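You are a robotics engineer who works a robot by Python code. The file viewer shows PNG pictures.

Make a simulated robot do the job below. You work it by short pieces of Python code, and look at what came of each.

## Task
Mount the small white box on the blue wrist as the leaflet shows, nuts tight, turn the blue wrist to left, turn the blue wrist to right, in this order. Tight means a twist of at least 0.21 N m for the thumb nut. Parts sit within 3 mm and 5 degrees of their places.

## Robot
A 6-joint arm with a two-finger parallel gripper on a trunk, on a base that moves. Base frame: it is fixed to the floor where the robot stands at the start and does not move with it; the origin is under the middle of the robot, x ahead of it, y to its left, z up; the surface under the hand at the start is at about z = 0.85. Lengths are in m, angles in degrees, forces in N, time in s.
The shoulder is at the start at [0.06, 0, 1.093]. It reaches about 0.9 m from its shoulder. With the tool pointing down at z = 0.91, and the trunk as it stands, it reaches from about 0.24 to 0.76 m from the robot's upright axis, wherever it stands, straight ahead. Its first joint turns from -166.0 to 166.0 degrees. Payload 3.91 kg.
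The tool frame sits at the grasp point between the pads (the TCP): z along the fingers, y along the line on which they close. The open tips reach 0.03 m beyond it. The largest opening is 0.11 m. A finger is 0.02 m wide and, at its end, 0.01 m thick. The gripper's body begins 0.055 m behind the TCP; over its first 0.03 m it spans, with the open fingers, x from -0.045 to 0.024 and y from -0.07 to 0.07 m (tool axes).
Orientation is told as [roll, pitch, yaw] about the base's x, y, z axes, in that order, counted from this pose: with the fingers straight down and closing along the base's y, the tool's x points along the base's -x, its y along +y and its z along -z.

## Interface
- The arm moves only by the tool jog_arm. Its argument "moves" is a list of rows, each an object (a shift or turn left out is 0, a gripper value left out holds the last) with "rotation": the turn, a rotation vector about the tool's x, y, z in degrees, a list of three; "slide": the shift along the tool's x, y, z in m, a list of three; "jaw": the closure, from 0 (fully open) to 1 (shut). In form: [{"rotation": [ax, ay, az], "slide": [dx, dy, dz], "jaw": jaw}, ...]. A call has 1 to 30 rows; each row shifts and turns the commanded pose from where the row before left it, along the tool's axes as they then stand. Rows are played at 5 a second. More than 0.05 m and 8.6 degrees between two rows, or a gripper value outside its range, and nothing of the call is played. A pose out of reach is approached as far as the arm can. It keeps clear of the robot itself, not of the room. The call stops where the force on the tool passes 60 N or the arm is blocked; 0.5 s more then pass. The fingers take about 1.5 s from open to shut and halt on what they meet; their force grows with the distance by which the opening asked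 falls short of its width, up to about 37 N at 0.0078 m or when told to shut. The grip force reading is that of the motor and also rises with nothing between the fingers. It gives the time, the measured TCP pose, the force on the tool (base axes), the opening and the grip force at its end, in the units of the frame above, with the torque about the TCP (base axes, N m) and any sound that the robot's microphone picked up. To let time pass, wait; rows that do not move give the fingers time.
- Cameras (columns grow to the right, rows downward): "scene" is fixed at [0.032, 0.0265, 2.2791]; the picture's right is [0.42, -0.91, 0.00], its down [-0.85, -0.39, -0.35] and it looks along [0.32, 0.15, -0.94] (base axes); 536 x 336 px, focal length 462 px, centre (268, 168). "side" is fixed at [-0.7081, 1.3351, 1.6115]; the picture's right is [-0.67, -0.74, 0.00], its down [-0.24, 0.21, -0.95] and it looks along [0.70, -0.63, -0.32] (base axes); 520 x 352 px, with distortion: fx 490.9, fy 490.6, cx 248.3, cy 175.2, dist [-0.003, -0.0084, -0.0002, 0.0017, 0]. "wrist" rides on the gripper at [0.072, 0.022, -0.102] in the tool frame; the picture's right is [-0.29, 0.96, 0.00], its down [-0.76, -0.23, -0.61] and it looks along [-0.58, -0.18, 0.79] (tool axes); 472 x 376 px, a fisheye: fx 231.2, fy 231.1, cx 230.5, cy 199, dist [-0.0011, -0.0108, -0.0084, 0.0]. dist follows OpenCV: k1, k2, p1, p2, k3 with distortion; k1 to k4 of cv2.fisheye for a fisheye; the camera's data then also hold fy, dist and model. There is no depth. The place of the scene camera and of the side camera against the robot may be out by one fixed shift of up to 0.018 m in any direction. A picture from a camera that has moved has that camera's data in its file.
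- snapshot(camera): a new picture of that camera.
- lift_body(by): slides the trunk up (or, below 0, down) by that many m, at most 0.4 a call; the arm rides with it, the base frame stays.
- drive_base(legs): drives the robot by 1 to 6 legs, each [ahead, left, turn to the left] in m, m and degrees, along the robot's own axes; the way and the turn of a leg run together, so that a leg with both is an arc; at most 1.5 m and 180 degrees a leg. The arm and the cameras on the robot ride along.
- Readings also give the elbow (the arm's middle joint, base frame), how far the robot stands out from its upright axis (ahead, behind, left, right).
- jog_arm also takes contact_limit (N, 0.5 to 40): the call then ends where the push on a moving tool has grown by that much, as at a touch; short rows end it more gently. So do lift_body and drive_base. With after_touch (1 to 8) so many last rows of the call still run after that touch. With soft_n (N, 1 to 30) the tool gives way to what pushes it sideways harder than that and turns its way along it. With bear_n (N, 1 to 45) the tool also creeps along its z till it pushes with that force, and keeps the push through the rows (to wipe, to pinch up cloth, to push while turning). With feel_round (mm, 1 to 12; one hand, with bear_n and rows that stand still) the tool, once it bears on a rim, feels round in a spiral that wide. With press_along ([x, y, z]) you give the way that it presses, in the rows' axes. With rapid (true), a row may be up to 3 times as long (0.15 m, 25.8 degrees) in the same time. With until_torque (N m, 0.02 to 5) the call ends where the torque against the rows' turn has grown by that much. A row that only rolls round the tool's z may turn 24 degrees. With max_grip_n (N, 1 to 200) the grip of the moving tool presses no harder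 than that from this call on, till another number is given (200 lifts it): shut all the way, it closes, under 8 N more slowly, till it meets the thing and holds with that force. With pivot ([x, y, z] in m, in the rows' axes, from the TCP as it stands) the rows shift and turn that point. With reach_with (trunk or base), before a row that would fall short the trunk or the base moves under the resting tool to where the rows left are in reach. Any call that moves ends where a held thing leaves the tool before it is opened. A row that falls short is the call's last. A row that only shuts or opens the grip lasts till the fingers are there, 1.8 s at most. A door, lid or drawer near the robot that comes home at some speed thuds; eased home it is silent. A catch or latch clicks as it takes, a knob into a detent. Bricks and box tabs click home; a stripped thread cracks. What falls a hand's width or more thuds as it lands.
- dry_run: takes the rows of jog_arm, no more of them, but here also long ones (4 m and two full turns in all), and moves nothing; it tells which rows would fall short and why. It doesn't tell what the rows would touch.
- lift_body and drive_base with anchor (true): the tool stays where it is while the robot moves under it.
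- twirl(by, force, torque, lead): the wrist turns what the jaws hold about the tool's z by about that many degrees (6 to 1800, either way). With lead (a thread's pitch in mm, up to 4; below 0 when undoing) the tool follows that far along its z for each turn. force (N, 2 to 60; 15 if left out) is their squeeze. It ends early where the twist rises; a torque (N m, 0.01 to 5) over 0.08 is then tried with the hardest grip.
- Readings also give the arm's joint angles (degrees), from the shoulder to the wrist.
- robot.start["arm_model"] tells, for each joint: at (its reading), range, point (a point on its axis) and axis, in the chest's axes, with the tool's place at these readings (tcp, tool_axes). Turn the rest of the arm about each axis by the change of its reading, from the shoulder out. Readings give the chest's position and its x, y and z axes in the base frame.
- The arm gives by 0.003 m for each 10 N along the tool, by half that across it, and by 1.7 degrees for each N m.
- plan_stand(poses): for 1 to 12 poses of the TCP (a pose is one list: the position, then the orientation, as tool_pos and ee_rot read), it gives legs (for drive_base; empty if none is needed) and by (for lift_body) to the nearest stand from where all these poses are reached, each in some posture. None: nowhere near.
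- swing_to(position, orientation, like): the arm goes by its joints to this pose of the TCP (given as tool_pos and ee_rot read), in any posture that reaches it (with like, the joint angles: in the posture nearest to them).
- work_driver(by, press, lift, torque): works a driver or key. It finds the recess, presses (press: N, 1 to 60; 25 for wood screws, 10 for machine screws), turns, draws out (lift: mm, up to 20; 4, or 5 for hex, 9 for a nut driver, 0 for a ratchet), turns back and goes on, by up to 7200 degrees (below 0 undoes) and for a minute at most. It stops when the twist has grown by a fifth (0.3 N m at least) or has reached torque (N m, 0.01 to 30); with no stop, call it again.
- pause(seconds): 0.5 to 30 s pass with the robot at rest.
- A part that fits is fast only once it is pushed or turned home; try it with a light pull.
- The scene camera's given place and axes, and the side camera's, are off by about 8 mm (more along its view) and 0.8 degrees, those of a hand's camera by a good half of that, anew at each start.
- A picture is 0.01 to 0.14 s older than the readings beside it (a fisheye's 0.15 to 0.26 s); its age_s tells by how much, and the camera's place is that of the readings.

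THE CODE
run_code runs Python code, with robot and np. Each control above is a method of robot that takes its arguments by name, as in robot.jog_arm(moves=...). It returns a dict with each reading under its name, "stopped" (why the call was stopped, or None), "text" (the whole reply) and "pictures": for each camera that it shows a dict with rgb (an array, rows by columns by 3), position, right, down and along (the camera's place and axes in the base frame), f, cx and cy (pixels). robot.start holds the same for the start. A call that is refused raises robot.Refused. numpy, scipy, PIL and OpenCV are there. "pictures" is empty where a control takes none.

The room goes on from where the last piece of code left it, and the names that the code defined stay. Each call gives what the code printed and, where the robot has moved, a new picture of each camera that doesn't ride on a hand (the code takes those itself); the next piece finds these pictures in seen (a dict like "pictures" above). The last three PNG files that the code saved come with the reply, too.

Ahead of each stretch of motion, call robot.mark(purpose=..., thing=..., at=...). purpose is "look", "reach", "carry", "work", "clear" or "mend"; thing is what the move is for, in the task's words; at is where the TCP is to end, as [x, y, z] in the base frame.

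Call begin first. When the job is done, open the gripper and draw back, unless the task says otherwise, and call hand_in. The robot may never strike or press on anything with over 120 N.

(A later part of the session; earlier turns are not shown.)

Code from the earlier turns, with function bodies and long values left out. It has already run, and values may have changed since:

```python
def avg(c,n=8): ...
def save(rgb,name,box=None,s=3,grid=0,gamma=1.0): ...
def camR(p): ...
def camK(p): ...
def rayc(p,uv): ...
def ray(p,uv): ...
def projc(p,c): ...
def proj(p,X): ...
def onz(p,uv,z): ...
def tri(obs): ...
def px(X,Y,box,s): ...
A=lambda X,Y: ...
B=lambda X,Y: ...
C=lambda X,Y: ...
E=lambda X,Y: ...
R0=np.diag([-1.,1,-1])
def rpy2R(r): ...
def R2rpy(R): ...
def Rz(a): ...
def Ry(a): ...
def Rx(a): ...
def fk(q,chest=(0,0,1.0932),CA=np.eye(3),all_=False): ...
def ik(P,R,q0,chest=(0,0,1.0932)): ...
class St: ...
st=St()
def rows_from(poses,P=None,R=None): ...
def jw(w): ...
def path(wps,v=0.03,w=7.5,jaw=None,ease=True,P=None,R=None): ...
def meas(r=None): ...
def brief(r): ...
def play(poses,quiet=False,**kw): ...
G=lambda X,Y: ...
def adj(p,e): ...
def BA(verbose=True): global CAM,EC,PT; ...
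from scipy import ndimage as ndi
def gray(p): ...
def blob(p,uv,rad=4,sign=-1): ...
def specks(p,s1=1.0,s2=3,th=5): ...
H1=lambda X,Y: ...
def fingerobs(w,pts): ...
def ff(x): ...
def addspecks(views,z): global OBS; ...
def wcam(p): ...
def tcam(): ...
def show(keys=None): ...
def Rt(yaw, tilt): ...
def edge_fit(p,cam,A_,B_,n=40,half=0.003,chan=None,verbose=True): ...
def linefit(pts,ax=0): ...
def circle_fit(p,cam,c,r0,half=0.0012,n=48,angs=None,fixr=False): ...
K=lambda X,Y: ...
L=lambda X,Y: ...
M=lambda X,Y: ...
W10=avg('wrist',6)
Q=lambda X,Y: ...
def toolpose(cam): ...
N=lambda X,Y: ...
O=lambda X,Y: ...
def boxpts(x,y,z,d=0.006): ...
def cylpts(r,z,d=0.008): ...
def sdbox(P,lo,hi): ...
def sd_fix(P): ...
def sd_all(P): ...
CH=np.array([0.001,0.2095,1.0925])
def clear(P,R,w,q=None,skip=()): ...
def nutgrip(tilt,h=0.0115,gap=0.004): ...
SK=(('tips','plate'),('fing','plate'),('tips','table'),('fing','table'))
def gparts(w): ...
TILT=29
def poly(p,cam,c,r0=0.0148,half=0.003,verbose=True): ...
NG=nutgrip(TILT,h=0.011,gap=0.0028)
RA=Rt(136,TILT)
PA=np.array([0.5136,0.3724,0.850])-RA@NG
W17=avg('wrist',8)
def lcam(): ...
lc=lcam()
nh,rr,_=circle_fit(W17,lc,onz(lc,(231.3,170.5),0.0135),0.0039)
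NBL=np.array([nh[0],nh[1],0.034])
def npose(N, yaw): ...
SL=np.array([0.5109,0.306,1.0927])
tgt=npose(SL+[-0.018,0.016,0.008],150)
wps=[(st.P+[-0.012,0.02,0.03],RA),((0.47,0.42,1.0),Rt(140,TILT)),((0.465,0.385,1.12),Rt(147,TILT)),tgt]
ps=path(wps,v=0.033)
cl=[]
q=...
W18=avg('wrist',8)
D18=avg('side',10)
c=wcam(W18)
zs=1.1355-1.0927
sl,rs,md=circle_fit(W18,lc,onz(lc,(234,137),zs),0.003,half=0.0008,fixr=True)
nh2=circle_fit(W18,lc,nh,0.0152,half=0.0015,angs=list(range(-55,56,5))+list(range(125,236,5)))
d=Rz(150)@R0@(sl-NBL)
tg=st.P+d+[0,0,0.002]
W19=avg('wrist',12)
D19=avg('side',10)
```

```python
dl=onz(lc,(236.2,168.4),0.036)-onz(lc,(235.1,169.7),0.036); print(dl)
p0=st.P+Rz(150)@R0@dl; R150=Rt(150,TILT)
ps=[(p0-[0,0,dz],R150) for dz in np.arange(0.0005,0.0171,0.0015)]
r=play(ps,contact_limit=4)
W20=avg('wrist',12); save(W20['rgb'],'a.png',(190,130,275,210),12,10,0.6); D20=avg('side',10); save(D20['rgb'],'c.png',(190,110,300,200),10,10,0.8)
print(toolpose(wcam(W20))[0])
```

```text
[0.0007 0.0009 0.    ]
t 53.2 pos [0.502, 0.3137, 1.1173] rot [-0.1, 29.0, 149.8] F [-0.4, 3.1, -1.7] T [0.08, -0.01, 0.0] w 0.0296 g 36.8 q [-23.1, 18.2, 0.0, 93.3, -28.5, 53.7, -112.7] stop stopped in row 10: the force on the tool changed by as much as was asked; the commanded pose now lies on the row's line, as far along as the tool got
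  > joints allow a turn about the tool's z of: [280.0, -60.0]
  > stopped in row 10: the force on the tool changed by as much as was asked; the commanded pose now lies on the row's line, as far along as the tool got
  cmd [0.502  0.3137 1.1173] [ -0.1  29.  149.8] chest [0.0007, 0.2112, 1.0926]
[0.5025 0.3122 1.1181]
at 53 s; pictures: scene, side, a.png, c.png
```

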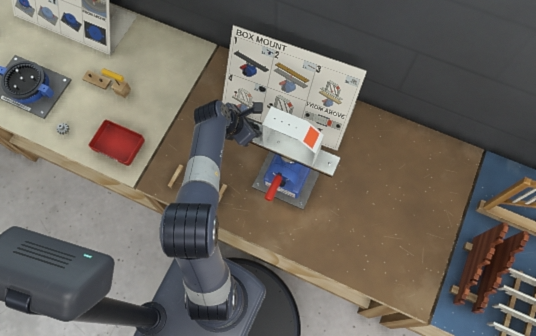

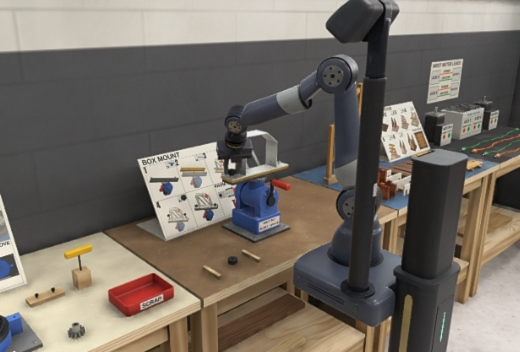

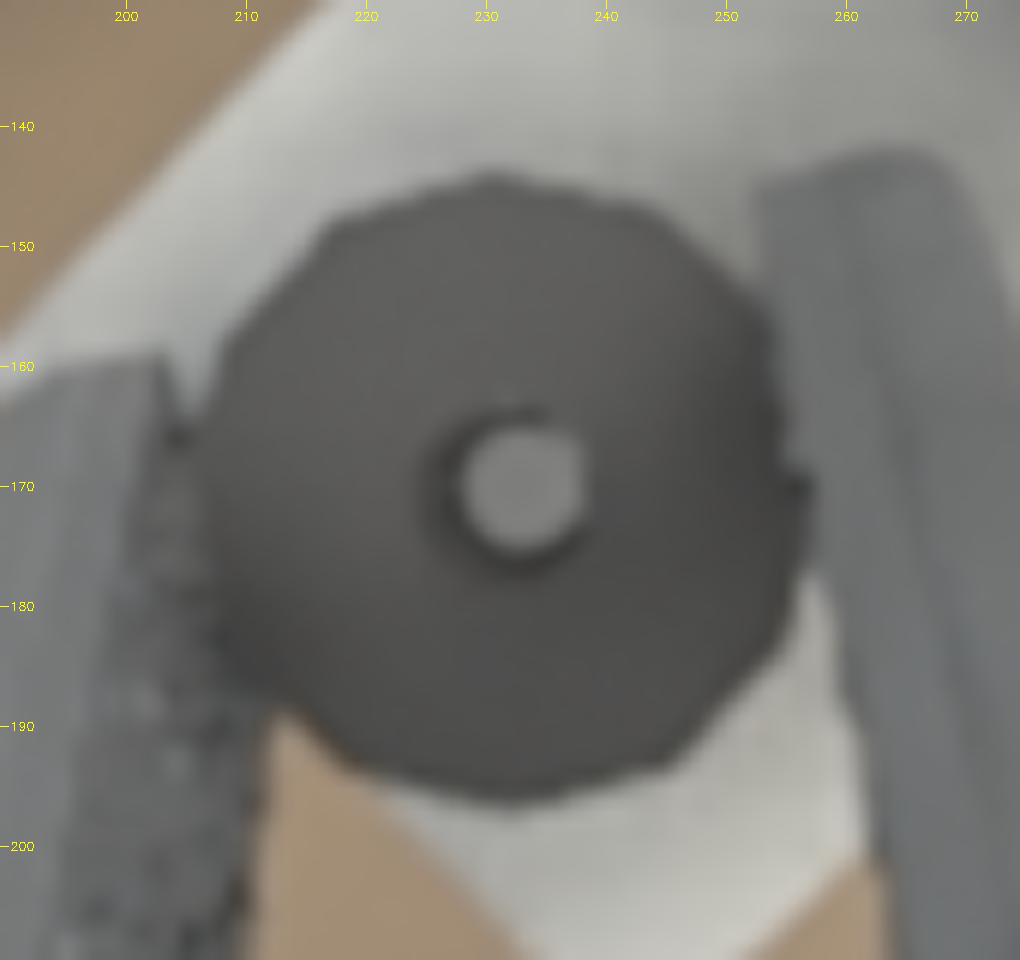

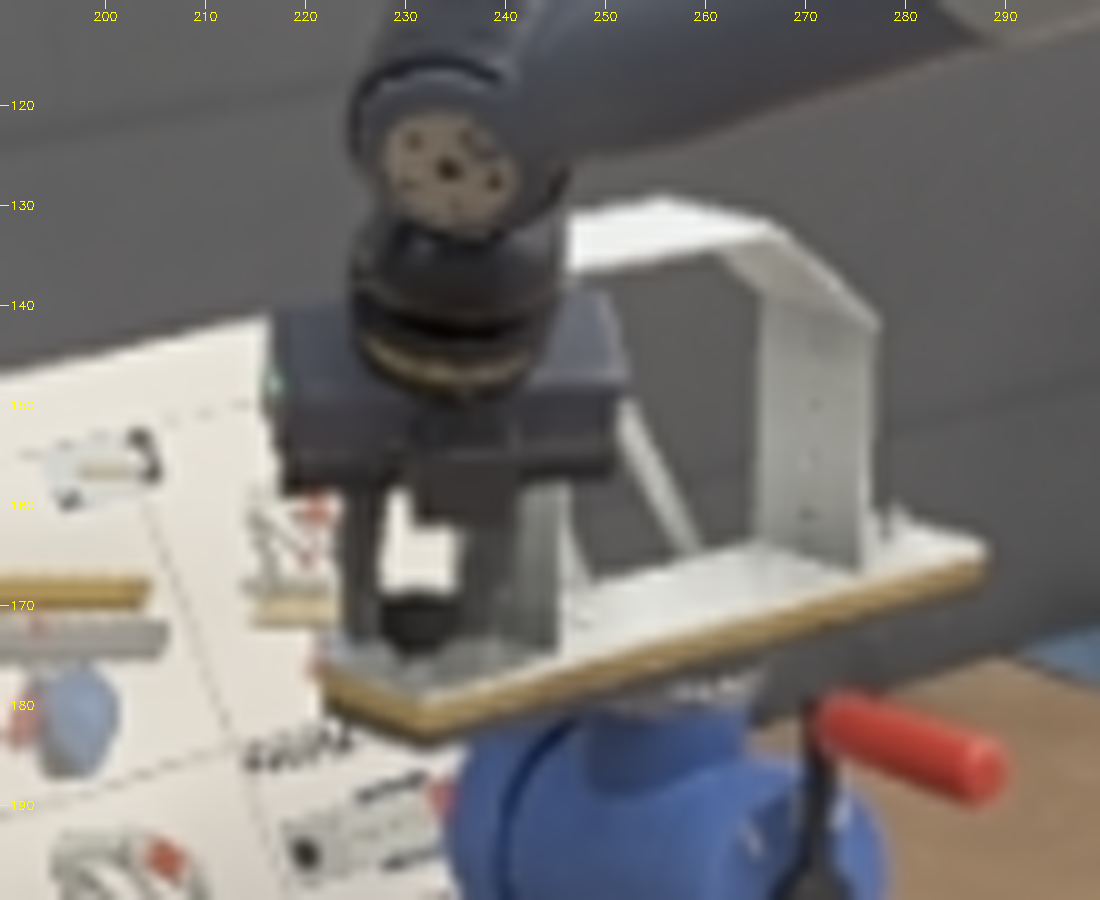

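```python
st.P=np.array([p0[0],p0[1],1.1172]); st.R=R150
AX=st.P+Rz(150)@R0@NBL+[0,0.0007,0]; print(AX)
def axT(r):
    P,R=meas(r); arm=R@Ry(TILT).T@NBL
    return float((np.array(r['ft_torque'])-np.cross(arm,r['contact_force']))[2])
def stroke(y0,y1,dz,step=7.5,jaw=None):
    n=int(round(abs(y1-y0)/step)); out=[]
    for i in range(1,n+1):
        p,R=npose(AX-[0,0,dz*i/n],y0+(y1-y0)*i/n); out.append((p,R,jaw))
    return out
robot.mark(purpose='work',thing='thumb nut',at=list(npose(AX,30)[0]))
ps=stroke(150,30,0.0005,6)
r=play(ps+[ps[-1]]*2,until_torque=0.15); print('axis torque',axT(r))
W21=avg('wrist',8); save(W21['rgb'],'a.png',(130,80,330,240),5,10,0.7); D21=avg('side',10); save(D21['rgb'],'c.png',(190,110,300,200),10,10,0.8)
```

```text
[0.5106 0.3072 1.0832]
t 57.7 pos [0.5204, 0.3127, 1.117] rot [0.0, 28.9, 29.9] F [4.6, -2.0, -1.7] T [0.02, -0.05, 0.11] w 0.0295 g 37.0 q [-15.6, 45.1, 0.0, 52.4, -7.3, 110.4, -15.1] stop None
  > mean force: [4.66, -2.4, -1.67]
  > joints allow a turn about the tool's z of: [180.0, -150.0]
  cmd [0.5189 0.3121 1.1167] [ 0. 29. 30.] chest [0.0017, 0.2094, 1.0915]
axis torque 0.07119389619950167
at 58 s; pictures: scene, side, a.png, c.png
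```

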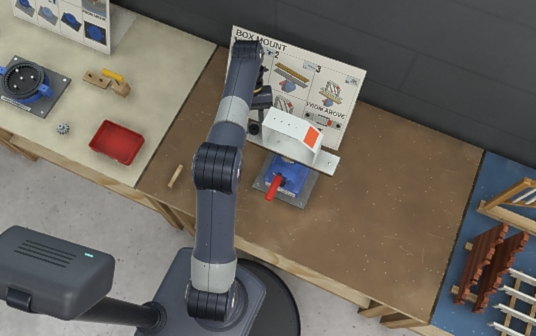

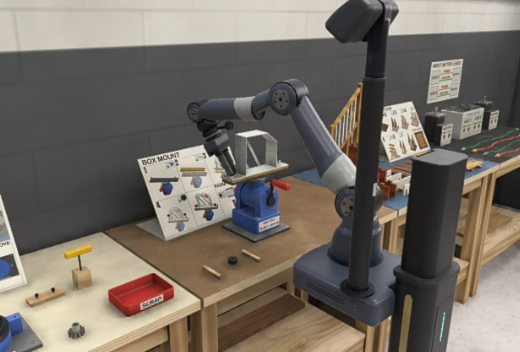

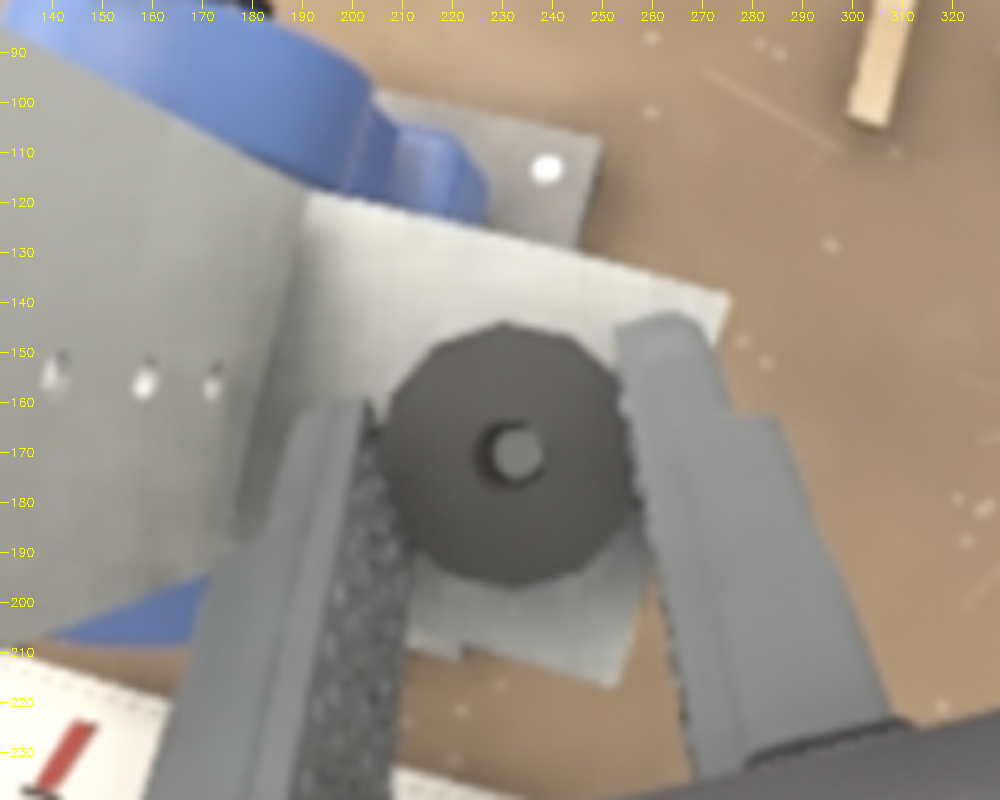

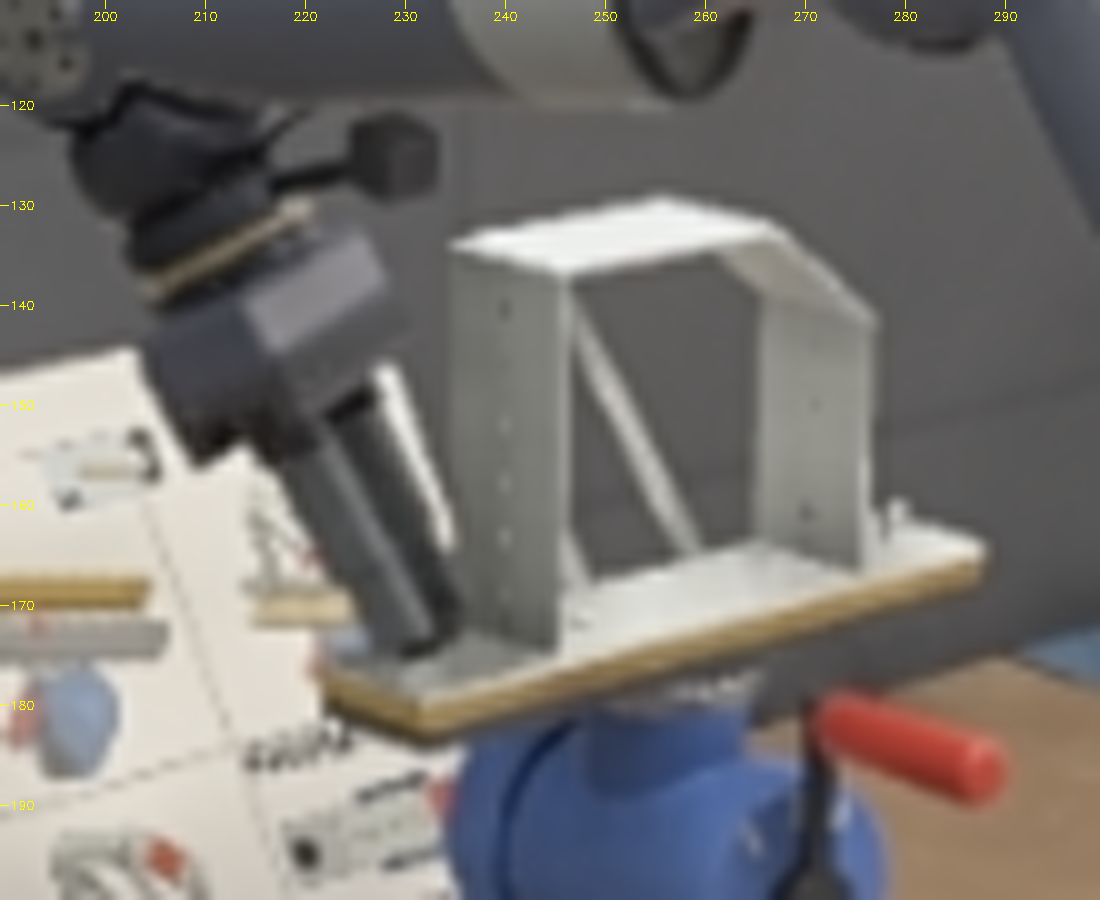

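```python
ANG=list(range(-55,56,5))+list(range(125,236,5))
def nutfit(n=3):
    W=avg('wrist',n); c,r_,m=circle_fit(W,lc,nh,0.0152,half=0.0015,angs=ANG); return W,c,r_
def meanF(r):
    for l in r['text'].split('\n'):
        if l.startswith('mean force'): return np.array(eval(l.split(':')[1]))
    return np.array(r['contact_force'])
job=St(); job.y0=150; job.y1=30; job.ax0=AX[:2].copy(); job.ax1=AX[:2]+[0.0008,-0.0004]; job.z=AX[2]-0.0005; job.yaw=30; job.n=1; job.dz=0.00035
def jpose(yaw,z):
    u=(yaw-job.y0)/(job.y1-job.y0); a=job.ax0*(1-u)+job.ax1*u
    return npose([a[0],a[1],z],yaw)
def back(grip=14):
    n=int(np.ceil(abs(job.y0-job.yaw)/8.58))
    ps=[(st.P,st.R,jw(0.039))]+[(*jpose(y,job.z),jw(0.039)) for y in np.linspace(job.yaw,job.y0,n+1)[1:]]
    ps+=[(ps[-1][0],ps[-1][1],None),(ps[-1][0],ps[-1][1],1.0)]
    r=play(ps,quiet=True,max_grip_n=grip); job.yaw=job.y0
    return r
def fwd(step=7.5,ut=0.14):
    n=int(np.ceil(abs(job.y1-job.yaw)/step)); ys=np.linspace(job.yaw,job.y1,n+1)[1:]
    z0=job.z; ya=job.yaw
    ps=[(*jpose(y,z0-job.dz*(ya-y)/120),None) for y in ys]
    r=play(ps,quiet=True,until_torque=ut)
    job.yaw=job.y1 if not r['stopped'] else r['ee_rot'][2]
    job.z=z0-job.dz*(ya-job.yaw)/120
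    if r['stopped']: st.P,st.R=jpose(job.yaw,job.z)
    return r
def line(tag,r):
    W,c,r_=nutfit()
    extra=[l for l in r['text'].split('\n') if 'sound' in l or 'heard' in l or 'crack' in l or 'click' in l]
    print(tag,job.n,'t',r['t'],'yaw',r['ee_rot'][2],'z',r['tool_pos'][2],'F',np.round(meanF(r),1),'Tz',r['ft_torque'][2],'Tax %.2f'%axT(r),'w',r['width'],'g',r['grip_force'],'nut',np.round(c[:2]*1000,2),'r %.2f'%(r_*1000),r['stopped'],extra)
    return W
def cycle(k):
    for i in range(k):
        job.n+=1
        r=back(); W=line('grip',r)
        if r['stopped'] or np.linalg.norm(meanF(r))>9 or not 0.027<r['width']<0.033: return W
        job.ax0=job.ax0+meanF(r)[:2]*0.0001
        r=fwd(); W=line('turn',r)
        if r['stopped'] or np.linalg.norm(meanF(r))>9 or axT(r)>0.14: return W
        job.ax1=job.ax1+meanF(r)[:2]*0.0001
    return W
line('turn',r)
W=cycle(2); save(W['rgb'],'a.png',(130,80,330,240),5,10,0.7)
```

```text
turn 1 t 57.7 yaw 29.9 z 1.117 F [ 4.7 -2.4 -1.7] Tz 0.11 Tax 0.07 w 0.0295 g 37.0 nut [9.6  0.02] r 15.19 None []
grip 2 t 63.5 yaw 150.3 z 1.118 F [ 0.1 -0.8  0.8] Tz -0.03 Tax -0.02 w 0.0306 g 11.2 nut [9.72 0.21] r 15.04 None []
turn 2 t 67.2 yaw 30.0 z 1.1175 F [2.  0.  3.4] Tz 0.03 Tax 0.02 w 0.0304 g 11.7 nut [9.65 0.19] r 15.08 None []
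grip 3 t 72.2 yaw 150.0 z 1.117 F [ 0.1 -0.4  0.1] Tz 0.05 Tax 0.06 w 0.0312 g 11.3 nut [9.92 0.18] r 15.07 None []
turn 3 t 75.8 yaw 30.0 z 1.1158 F [ 2.7 -0.3  0.1] Tz 0.06 Tax 0.04 w 0.0312 g 11.4 nut [9.78 0.11] r 15.12 None []
at 76 s; pictures: scene, side, a.png
```

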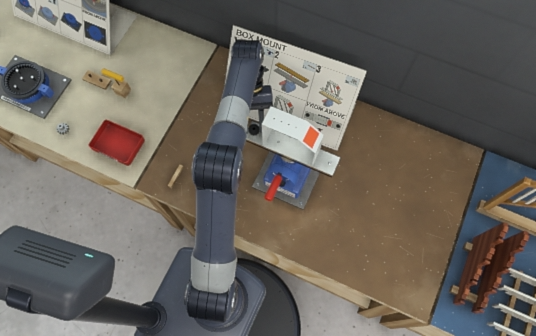

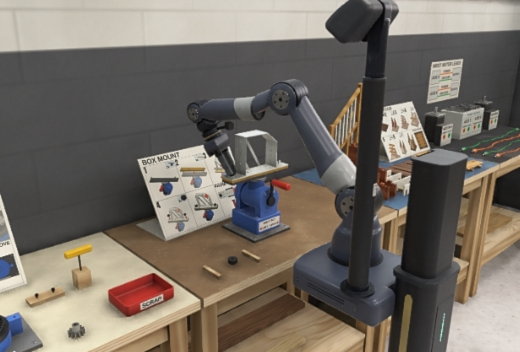

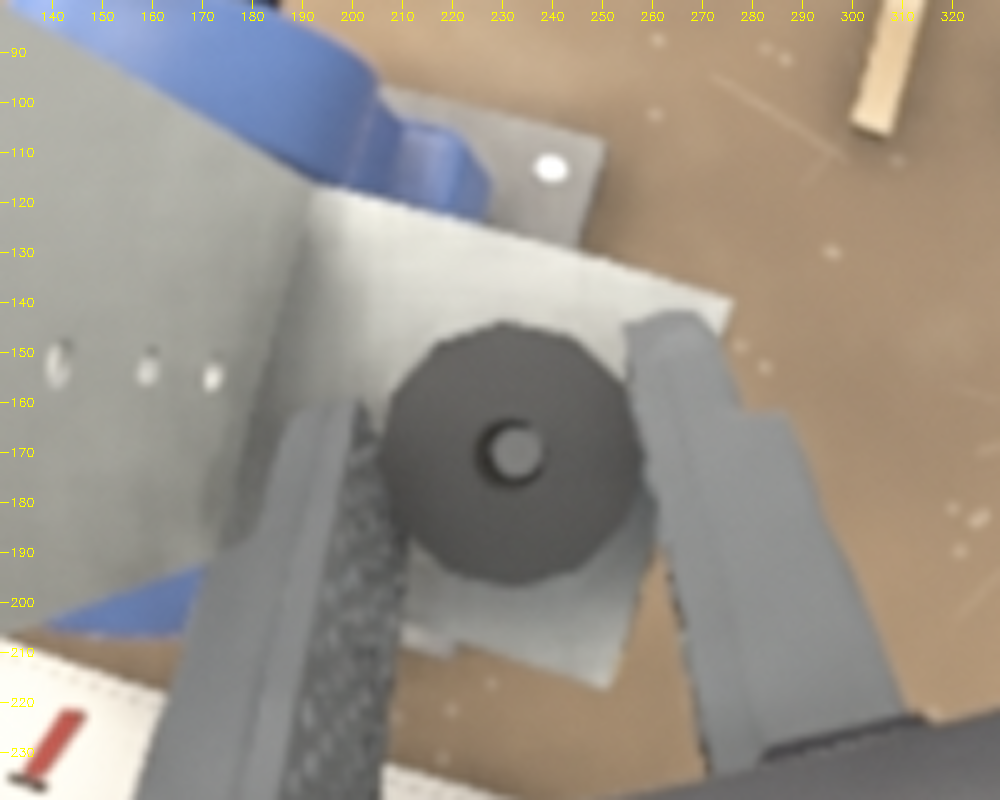

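```python
W=cycle(5); save(W['rgb'],'a.png',(130,80,330,240),5,10,0.7)
```

```text
grip 4 t 80.8 yaw 150.0 z 1.1157 F [-0.7  0.4 -0.1] Tz -0.02 Tax -0.03 w 0.0296 g 11.1 nut [10.27  0.12] r 15.12 None []
turn 4 t 84.5 yaw 30.0 z 1.1169 F [6.  1.7 0.3] Tz 0.04 Tax 0.03 w 0.0292 g 11.0 nut [10.63  0.08] r 15.11 None []
grip 5 t 90.2 yaw 150.4 z 1.1162 F [ 0.3 -0.5 -0.1] Tz 0.01 Tax 0.01 w 0.031 g 11.2 nut [10.19  0.11] r 15.11 None []
turn 5 t 93.8 yaw 30.0 z 1.1149 F [-0.2 -0.7  0.4] Tz 0.04 Tax 0.03 w 0.0309 g 11.1 nut [10.13  0.08] r 15.14 None []
grip 6 t 99.0 yaw 150.1 z 1.1154 F [-0.1  0.1 -0.1] Tz -0.01 Tax -0.02 w 0.031 g 10.8 nut [10.63  0.19] r 15.07 None []
turn 6 t 102.7 yaw 30.2 z 1.1143 F [1.9 0.5 2.2] Tz 0.06 Tax 0.06 w 0.031 g 11.2 nut [10.58  0.14] r 15.07 None []
grip 7 t 107.6 yaw 150.3 z 1.1152 F [-0.1  0.1  0.2] Tz 0.01 Tax 0.00 w 0.0294 g 10.6 nut [10.63  0.25] r 15.02 None []
turn 7 t 111.2 yaw 30.3 z 1.1141 F [2.7 1.  1.8] Tz 0.0 Tax -0.00 w 0.0292 g 10.7 nut [10.61  0.19] r 15.05 None []
grip 8 t 116.3 yaw 150.2 z 1.1136 F [ 0.4 -0.5  0.5] Tz -0.02 Tax -0.01 w 0.0309 g 10.9 nut [10.53  0.23] r 15.03 None []
turn 8 t 120.5 yaw 30.4 z 1.1137 F [ 3.3 -0.4  0.6] Tz 0.01 Tax -0.01 w 0.031 g 11.1 nut [10.48  0.19] r 15.05 None []
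at 120 s; pictures: scene, side, a.png
```

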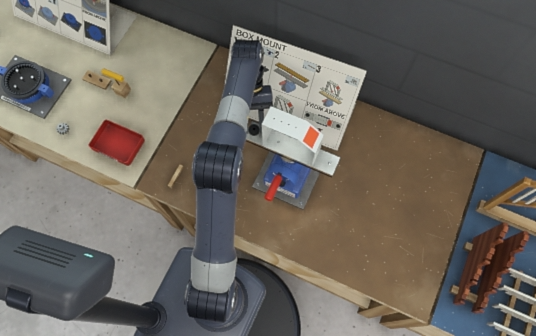

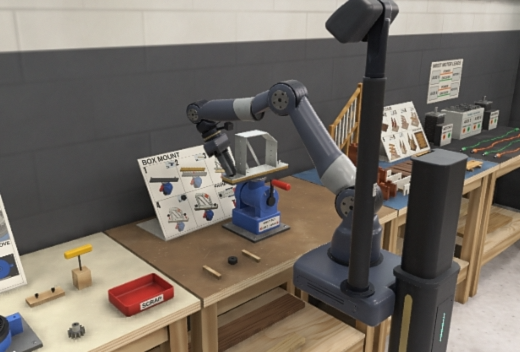

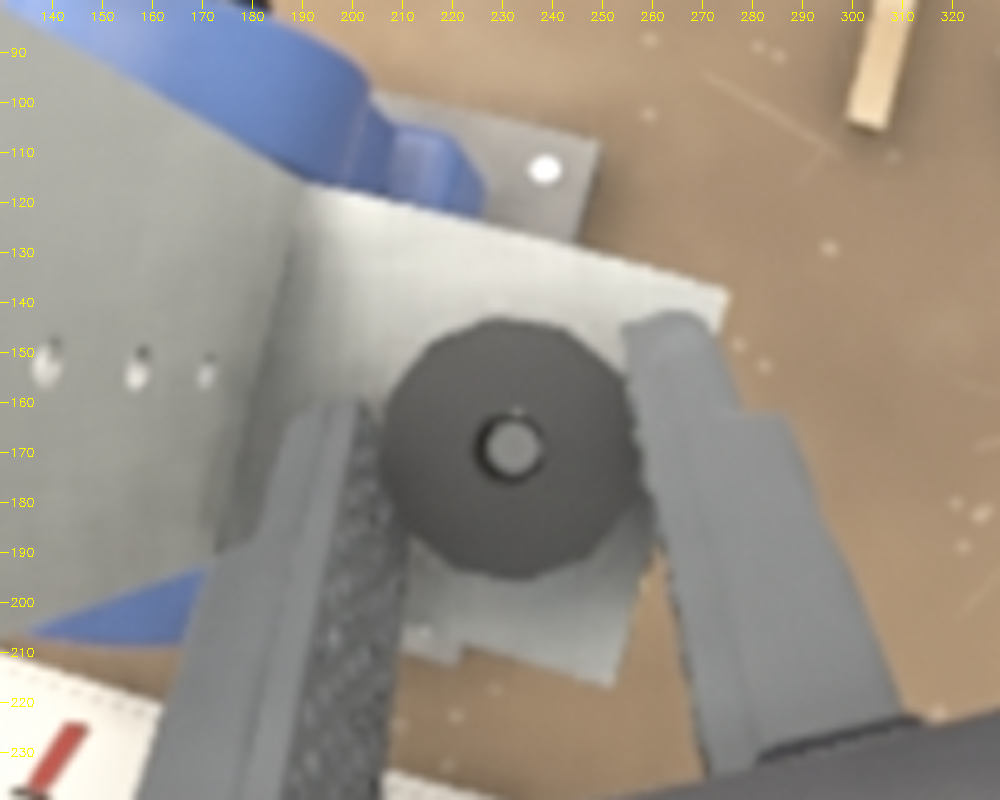

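```python
def cycle(k,step=7.5):
    for i in range(k):
        job.n+=1
        r=back(); W=line('grip',r)
        if r['stopped'] or np.linalg.norm(meanF(r))>9 or not 0.027<r['width']<0.033: return W
        job.ax0=job.ax0+meanF(r)[:2]*0.0001
        r=fwd(step); W=line('turn',r)
        if r['stopped'] or np.linalg.norm(meanF(r))>9 or axT(r)>0.14: return W
        job.ax1=job.ax1+meanF(r)[:2]*0.0001
    return W
W=cycle(5,6); save(W['rgb'],'a.png',(130,80,330,240),5,10,0.7); print(job.z)
D22=avg('side',10); save(D22['rgb'],'c.png',(190,110,300,200),10,10,0.8)
```

```text
grip 9 t 125.4 yaw 150.4 z 1.1157 F [ 0.7 -0.7  0.5] Tz -0.06 Tax -0.05 w 0.0312 g 11.2 nut [9.99 0.31] r 15.00 None []
turn 9 t 130.0 yaw 30.0 z 1.1133 F [ 0.4 -0.6  2. ] Tz 0.0 Tax -0.01 w 0.0312 g 11.1 nut [10.01  0.21] r 15.03 None []
grip 10 t 135.2 yaw 150.4 z 1.1139 F [-0.   0.9 -0.2] Tz 0.05 Tax 0.04 w 0.0293 g 10.8 nut [10.48  0.23] r 15.00 None []
turn 10 t 139.6 yaw 30.1 z 1.1137 F [ 2.9 -0.6  1.6] Tz 0.06 Tax 0.04 w 0.0293 g 10.9 nut [10.4   0.22] r 15.03 None []
grip 11 t 144.6 yaw 150.3 z 1.1149 F [-0.   0.8  0.4] Tz 0.01 Tax -0.01 w 0.0312 g 10.5 nut [11.21  0.32] r 14.93 None []
turn 11 t 149.1 yaw 30.1 z 1.1139 F [2.5 0.6 1.9] Tz -0.02 Tax -0.03 w 0.0312 g 11.1 nut [11.09  0.28] r 14.95 None []
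grip 12 t 154.1 yaw 150.0 z 1.1133 F [ 0.6 -0.4  0.8] Tz -0.02 Tax -0.02 w 0.0311 g 11.2 nut [10.44  0.22] r 15.02 None []
turn 12 t 158.5 yaw 30.5 z 1.1123 F [-0.5 -1.2 -0.6] Tz 0.05 Tax 0.04 w 0.0311 g 11.3 nut [10.39  0.17] r 15.04 None []
grip 13 t 163.4 yaw 150.1 z 1.1125 F [-0.1  0.2  0.2] Tz -0.04 Tax -0.05 w 0.0294 g 11.0 nut [10.91  0.23] r 15.01 None []
turn 13 t 164.7 yaw 136.9 z 1.112 F [-0.5  1.2  2. ] Tz -0.08 Tax -0.09 w 0.0294 g 11.3 nut [10.91  0.23] r 15.01 stopped in row 3: the torque grew by the amount asked; the commanded pose is now the measured one []
1.078811791666666
at 165 s; pictures: scene, side, a.png, c.png
```

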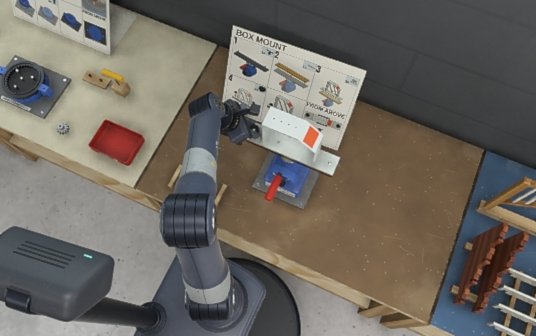

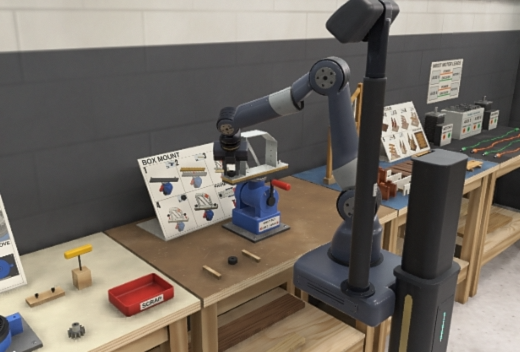

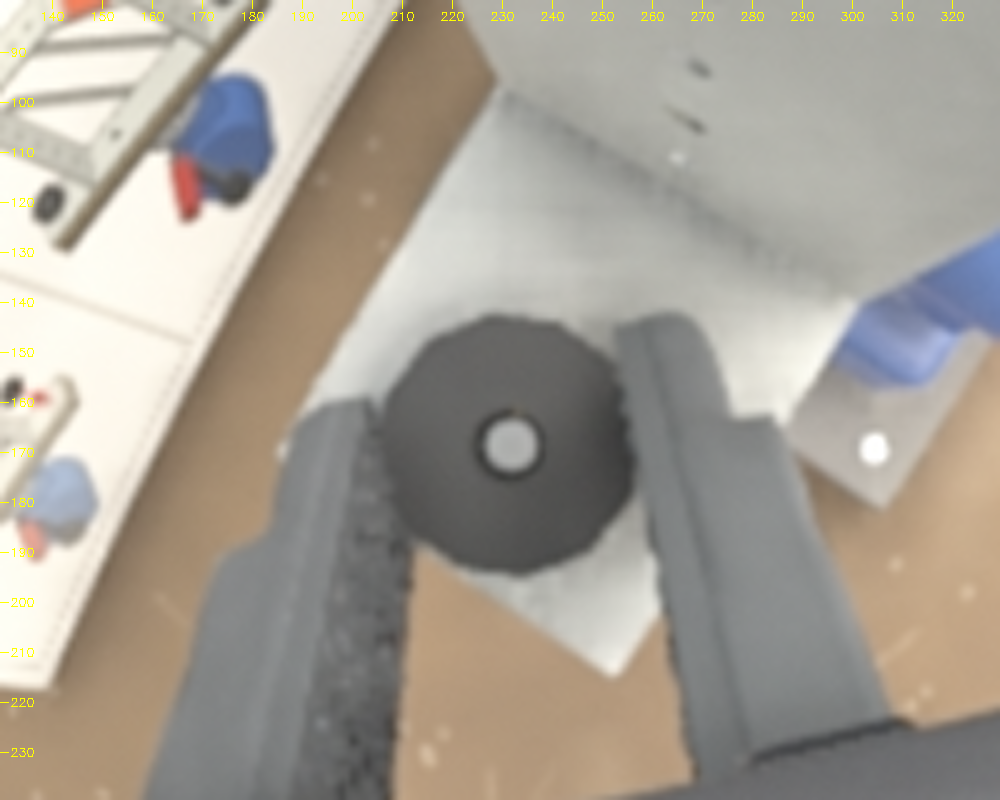

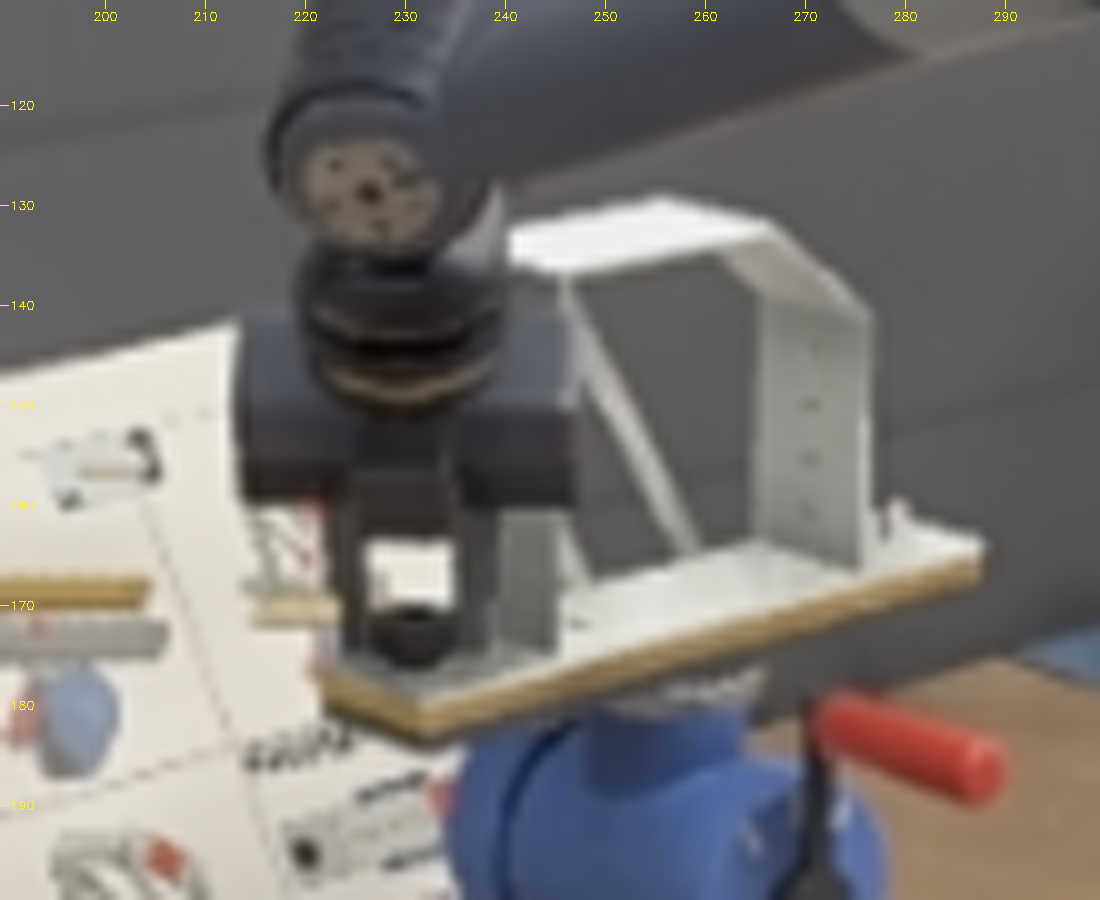

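```python
def nudge(deg,rows=2,**kw):
    ys=np.linspace(job.yaw,job.yaw-deg,rows+1)[1:]
    ps=[(*jpose(y,job.z),1.0) for y in ys]
    r=play(ps,quiet=True,**kw)
    job.yaw=ys[-1] if not r['stopped'] else r['ee_rot'][2]
    if r['stopped']: st.P,st.R=jpose(job.yaw,job.z)
    return r
def phase(W,c):
    rgb=np.asarray(W['rgb'],float); A_=np.radians(np.r_[np.arange(-60,60,2),np.arange(120,240,2)]); rs=[]
    for a in A_:
        d=np.array([np.cos(a),np.sin(a),0]); ts=0.015+np.linspace(-.002,.002,41); uv=proj(lc,c+ts[:,None]*d)
        v=ndi.map_coordinates(rgb.mean(2),[uv[:,1],uv[:,0]],order=1)
        g=abs(ndi.gaussian_filter1d(v,2,order=1,mode='nearest')); w=np.clip(g-.4*g.max(),0,None); rs.append(w@ts/w.sum())
    rs=np.array(rs); rs=np.clip(rs-np.median(rs),-.0005,.0005); z=np.mean(rs*np.exp(12j*A_))*2
    return round(np.degrees(np.angle(z))/12,1),round(abs(z)*1000,2)
def tline(r):
    W,c,r_=nutfit(4); print('t',r['t'],'cmd %.1f'%job.yaw,'yaw',r['ee_rot'][2],'F',r['contact_force'],'T',r['ft_torque'],'Tax %.2f'%axT(r),'w',r['width'],'g',r['grip_force'],'phase',phase(W,c),r['stopped'],[l for l in r['text'].split('\n') if l.split(':')[0] not in ('t','tool_pos','ee_rot','contact_force','ft_torque','width','grip_force','joint angles','elbow','trunk travel left (down, up)','robot x, y, heading','stands out','chest position','chest axes') and not l.startswith('joints allow')])
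tline(st.last)
for i in range(4):
    r=nudge(3,max_grip_n=24,until_torque=0.4); tline(r)
    if r['stopped'] or axT(r)>0.27: break
```

```text
t 164.7 cmd 136.9 yaw 136.9 F [-0.5, 1.2, 2.0] T [-0.03, 0.01, -0.08] Tax -0.09 w 0.0294 g 11.3 phase (np.float64(6.7), np.float64(0.19)) stopped in row 3: the torque grew by the amount asked; the commanded pose is now the measured one ['stopped in row 3: the torque grew by the amount asked; the commanded pose is now the measured one']
t 165.9 cmd 133.9 yaw 134.4 F [0.1, 0.2, 4.5] T [-0.03, 0.08, 0.17] Tax 0.17 w 0.0289 g 21.3 phase (np.float64(7.0), np.float64(0.18)) None []
t 166.6 cmd 130.9 yaw 131.7 F [-0.3, 2.4, 3.8] T [-0.05, 0.02, 0.26] Tax 0.25 w 0.0289 g 20.6 phase (np.float64(7.0), np.float64(0.18)) None []
t 167.3 cmd 127.9 yaw 128.9 F [-1.3, 2.0, 2.5] T [-0.01, 0.02, 0.27] Tax 0.27 w 0.0289 g 21.2 phase (np.float64(7.1), np.float64(0.18)) None []
t 167.9 cmd 124.9 yaw 125.8 F [0.0, 0.2, 4.4] T [0.0, -0.02, 0.34] Tax 0.34 w 0.0289 g 21.3 phase (np.float64(8.3), np.float64(0.17)) None []
at 168 s; pictures: scene, side
```

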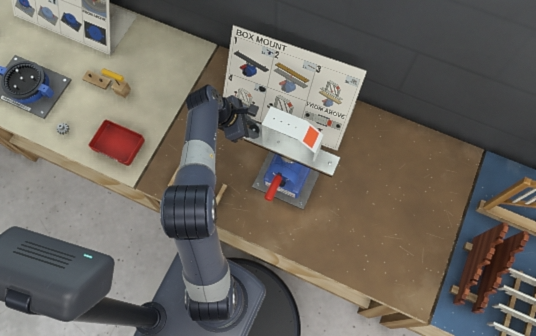

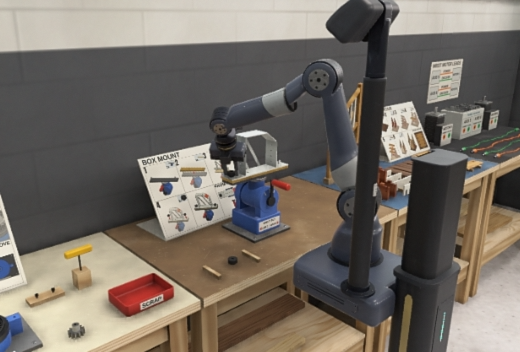

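```python
for i in range(2):
    r=robot.pause(seconds=0.5); st.last=r; tline(r)
# plan the way to the second nut
NB=np.array([0.3626,0.4285,0.850])
for yw in (90,60,45,30,0):
    RB=Rt(yw,TILT); PB=NB-RB@NG; q,e=ik(PB,RB,st.last['joint angles'],CH); print(yw,np.round(q),clear(PB,RB,0.05,q,SK)[:3])
for uv in [B(168,845),B(78,1012),B(520,997),B(432,1170)]: print(onz(CAM['S'],uv,0.862))
save(W10['rgb'],'a.png',(85,0,145,40),16,10,0.6)
poly(W10,CAM['W10'],PT['nutB'])
```

```text
t 168.4 cmd 124.9 yaw 125.8 F [0.2, 0.5, 5.4] T [-0.08, 0.09, 0.21] Tax 0.21 w 0.0289 g 21.2 phase (np.float64(7.4), np.float64(0.18)) None ['mean force: [-0.13, 0.5, 4.14]']
t 168.9 cmd 124.9 yaw 125.6 F [-0.9, 0.7, 2.9] T [0.07, -0.24, 0.27] Tax 0.27 w 0.0289 g 21.3 phase (np.float64(7.5), np.float64(0.17)) None ['mean force: [-0.3, 0.59, 4.03]']
90 [-48.  51.   0.  91. -22.  62. -28.] [(0.0602, 'body', 'table'), (0.1108, 'wrist', 'table'), (0.1492, 'cam', 'table')]
60 [-41.  53.   0.  85.  -9.  70. -13.] [(0.0602, 'body', 'table'), (0.1108, 'wrist', 'table'), (0.1239, 'body', 'plate')]
45 [-38.  54.   0.  83.  -4.  71.  -5.] [(0.0602, 'body', 'table'), (0.108, 'body', 'plate'), (0.1108, 'wrist', 'table')]
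30 [-35.  54.   0.  83.   2.  72.   3.] [(0.0602, 'body', 'table'), (0.0863, 'arm', 'plate'), (0.0977, 'body', 'plate')]
0 [-28.  53.   0.  87.  14.  67.  19.] [(0.0342, 'arm', 'plate'), (0.0476, 'wrist', 'plate'), (0.0602, 'body', 'table')]
[0.3899 0.5228 0.862 ]
[0.3119 0.5213 0.862 ]
[0.3917 0.363  0.862 ]
[0.313  0.3622 0.862 ]
1 amp mm 0.506 corner at -59.5
8 amp mm 0.251 corner at -13.5
10 amp mm 0.077 corner at 3.4
12 amp mm 0.041 corner at 0.3
14 amp mm 0.069 corner at -0.0
16 amp mm 0.037 corner at -10.8
0.01556620879246301
at 169 s; pictures: scene, side, a.png
```

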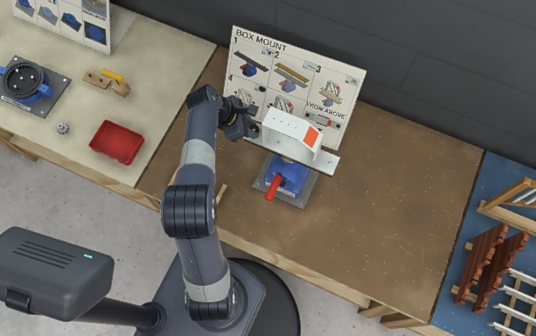

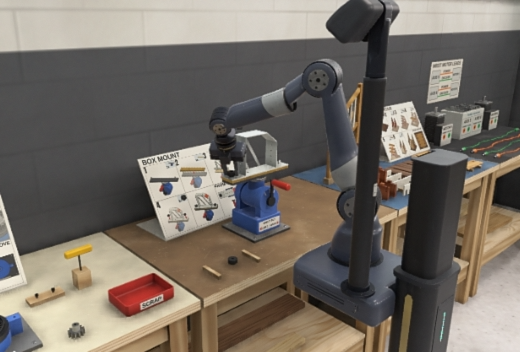

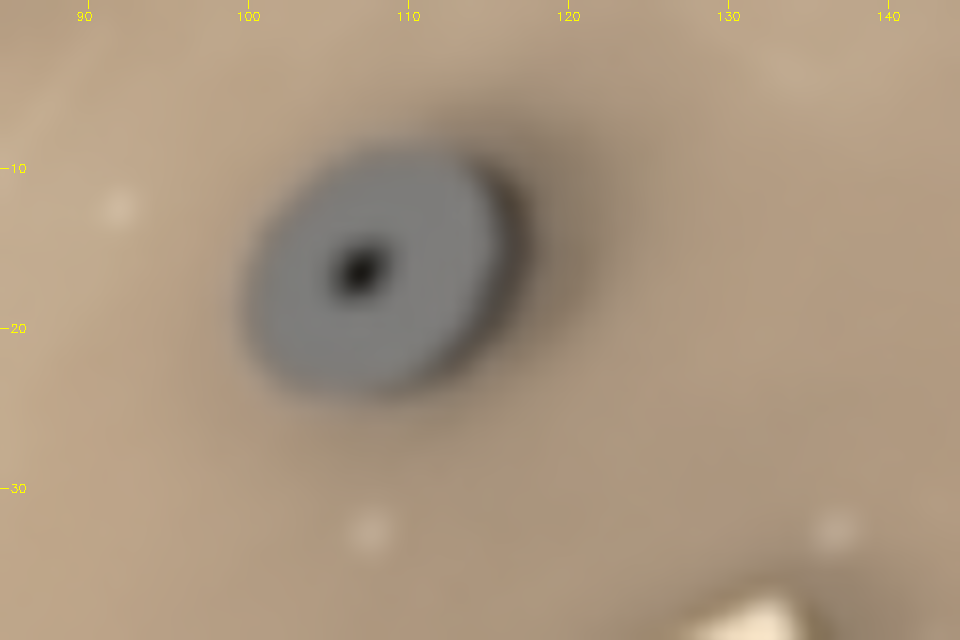

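```python
job.z+=0.0006
r=nudge(6,3,max_grip_n=28,until_torque=0.35); tline(r)
for i in range(2):
    r=robot.pause(seconds=0.5); st.last=r; tline(r)
```

```text
t 169.8 cmd 118.9 yaw 120.0 F [-3.0, 1.7, 0.6] T [0.05, -0.02, 0.41] Tax 0.43 w 0.0289 g 21.2 phase (np.float64(7.9), np.float64(0.16)) None []
t 170.3 cmd 118.9 yaw 119.8 F [-2.2, 2.7, 0.2] T [0.06, -0.11, 0.36] Tax 0.37 w 0.0289 g 21.4 phase (np.float64(6.9), np.float64(0.23)) None ['mean force: [-2.17, 2.37, 0.2]']
t 170.8 cmd 118.9 yaw 119.7 F [-0.5, 2.3, -0.8] T [0.04, 0.34, 0.08] Tax 0.07 w 0.0289 g 21.5 phase (np.float64(7.0), np.float64(0.24)) None ['mean force: [-2.14, 2.7, -0.2]']
at 171 s; pictures: scene, side
```

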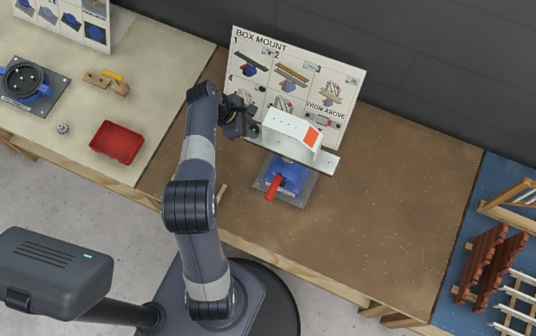

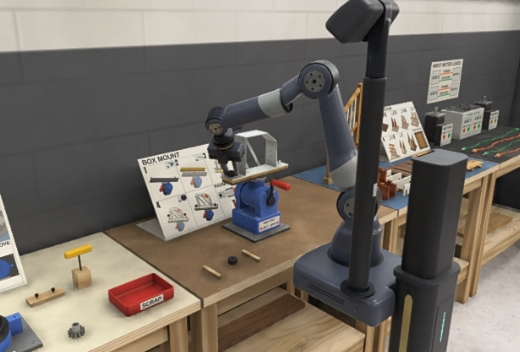

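```python
for i in range(2):
    r=robot.pause(seconds=0.5); st.last=r; tline(r)
```

```text
t 171.3 cmd 118.9 yaw 119.6 F [-1.7, 1.9, 0.2] T [0.04, 0.22, 0.22] Tax 0.23 w 0.0289 g 20.8 phase (np.float64(7.0), np.float64(0.23)) None ['mean force: [-0.56, 1.92, 0.13]']
t 171.8 cmd 118.9 yaw 119.5 F [-1.2, 1.7, -0.5] T [0.02, -0.16, 0.34] Tax 0.34 w 0.0289 g 20.8 phase (np.float64(7.0), np.float64(0.22)) None ['mean force: [-0.77, 1.46, -0.3]']
at 172 s; pictures: scene, side
```

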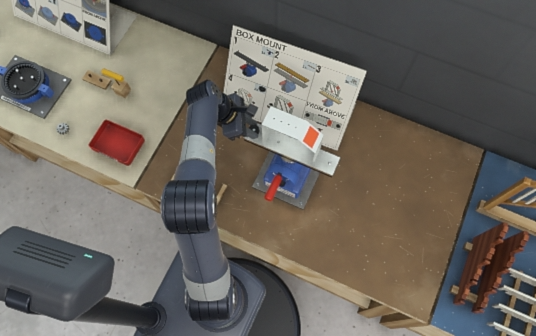

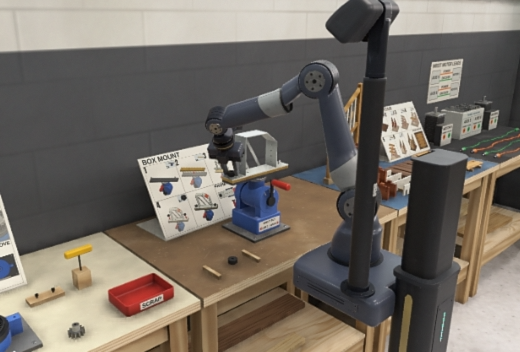

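```python
robot.mark(purpose='clear',thing='thumb nut',at=list(st.P+[-0.02,0.035,0.025]))
r=play([(st.P,st.R,jw(0.046))],max_grip_n=200)
W23=avg('wrist',8)
RB=Rt(46,TILT); PB=NB-RB@NG; pre=PB+[0.008,0.010,0.035]
wps=[(st.P+[-0.02,0.035,0.02],st.R),((0.43,0.43,1.08),Rt(95,TILT)),(pre,RB)]
ps=path(wps,v=0.033,w=7,jaw=jw(0.05))
q=st.last['joint angles']; cl=[]
for p,R,_ in ps[1:]:
    q,e=ik(p,R,q,CH); cl.append(clear(p,R,0.05,q)[0])
print(min(cl)); assert min(cl)[0]>0.012
robot.mark(purpose='reach',thing='second thumb nut',at=list(PB))
r=play(ps)
W24=avg('wrist',8); D24=avg('side',10)
save(W24['rgb'],'a.png',None,2.8,20); save(D24['rgb'],'c.png',(190,110,300,270),7,10,0.8); save(W23['rgb'],'b.png',(170,110,300,230),8,10,0.7)
c=wcam(W24); uv=blob(W24,proj(c,PT['nutB']),9); uv=blob(W24,uv,8); cN=onz(c,uv,0.8705); print(uv,cN); poly(W24,c,cN); print(toolpose(c)[0])
```

```text
t 172.4 pos [0.5054, 0.3169, 1.1136] rot [-0.4, 29.2, 119.3] F [-0.2, 0.6, -0.2] T [0.05, -0.01, -0.01] w 0.0459 g 0.0 q [-26.1, 26.1, 0.0, 83.3, -30.9, 71.2, -82.9] stop None
  > mean force: [-0.21, 0.46, -0.24]
  > joints allow a turn about the tool's z of: [250.0, -90.0]
  cmd [0.5068 0.3155 1.1134] [  0.   29.  118.9] chest [-0.0, 0.2098, 1.092]
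(0.0245, 'tips', 'plate')
t 176.1 pos [0.3774, 0.4481, 0.9182] rot [-0.1, 29.2, 46.4] F [-0.1, -0.2, -0.6] T [-0.03, -0.03, 0.02] w 0.0496 g 0.0 q [-38.8, 51.1, 0.0, 80.8, -3.7, 76.9, -5.8] stop None
  > joints allow a turn about the tool's z of: [170.0, -160.0]
  cmd [0.3782 0.4464 0.9189] [ 0. 29. 46.] chest [0.0001, 0.2103, 1.092]
[231.5859 154.613 ] [0.365  0.4314 0.8705]
1 amp mm 0.111 corner at 106.0
8 amp mm 0.030 corner at 16.5
10 amp mm 0.074 corner at -4.9
12 amp mm 0.197 corner at 5.1
14 amp mm 0.041 corner at -7.6
16 amp mm 0.021 corner at 5.5
0.015527291438686959
[0.3784 0.4474 0.9178]
at 176 s; pictures: scene, side, a.png, c.png, b.png
```

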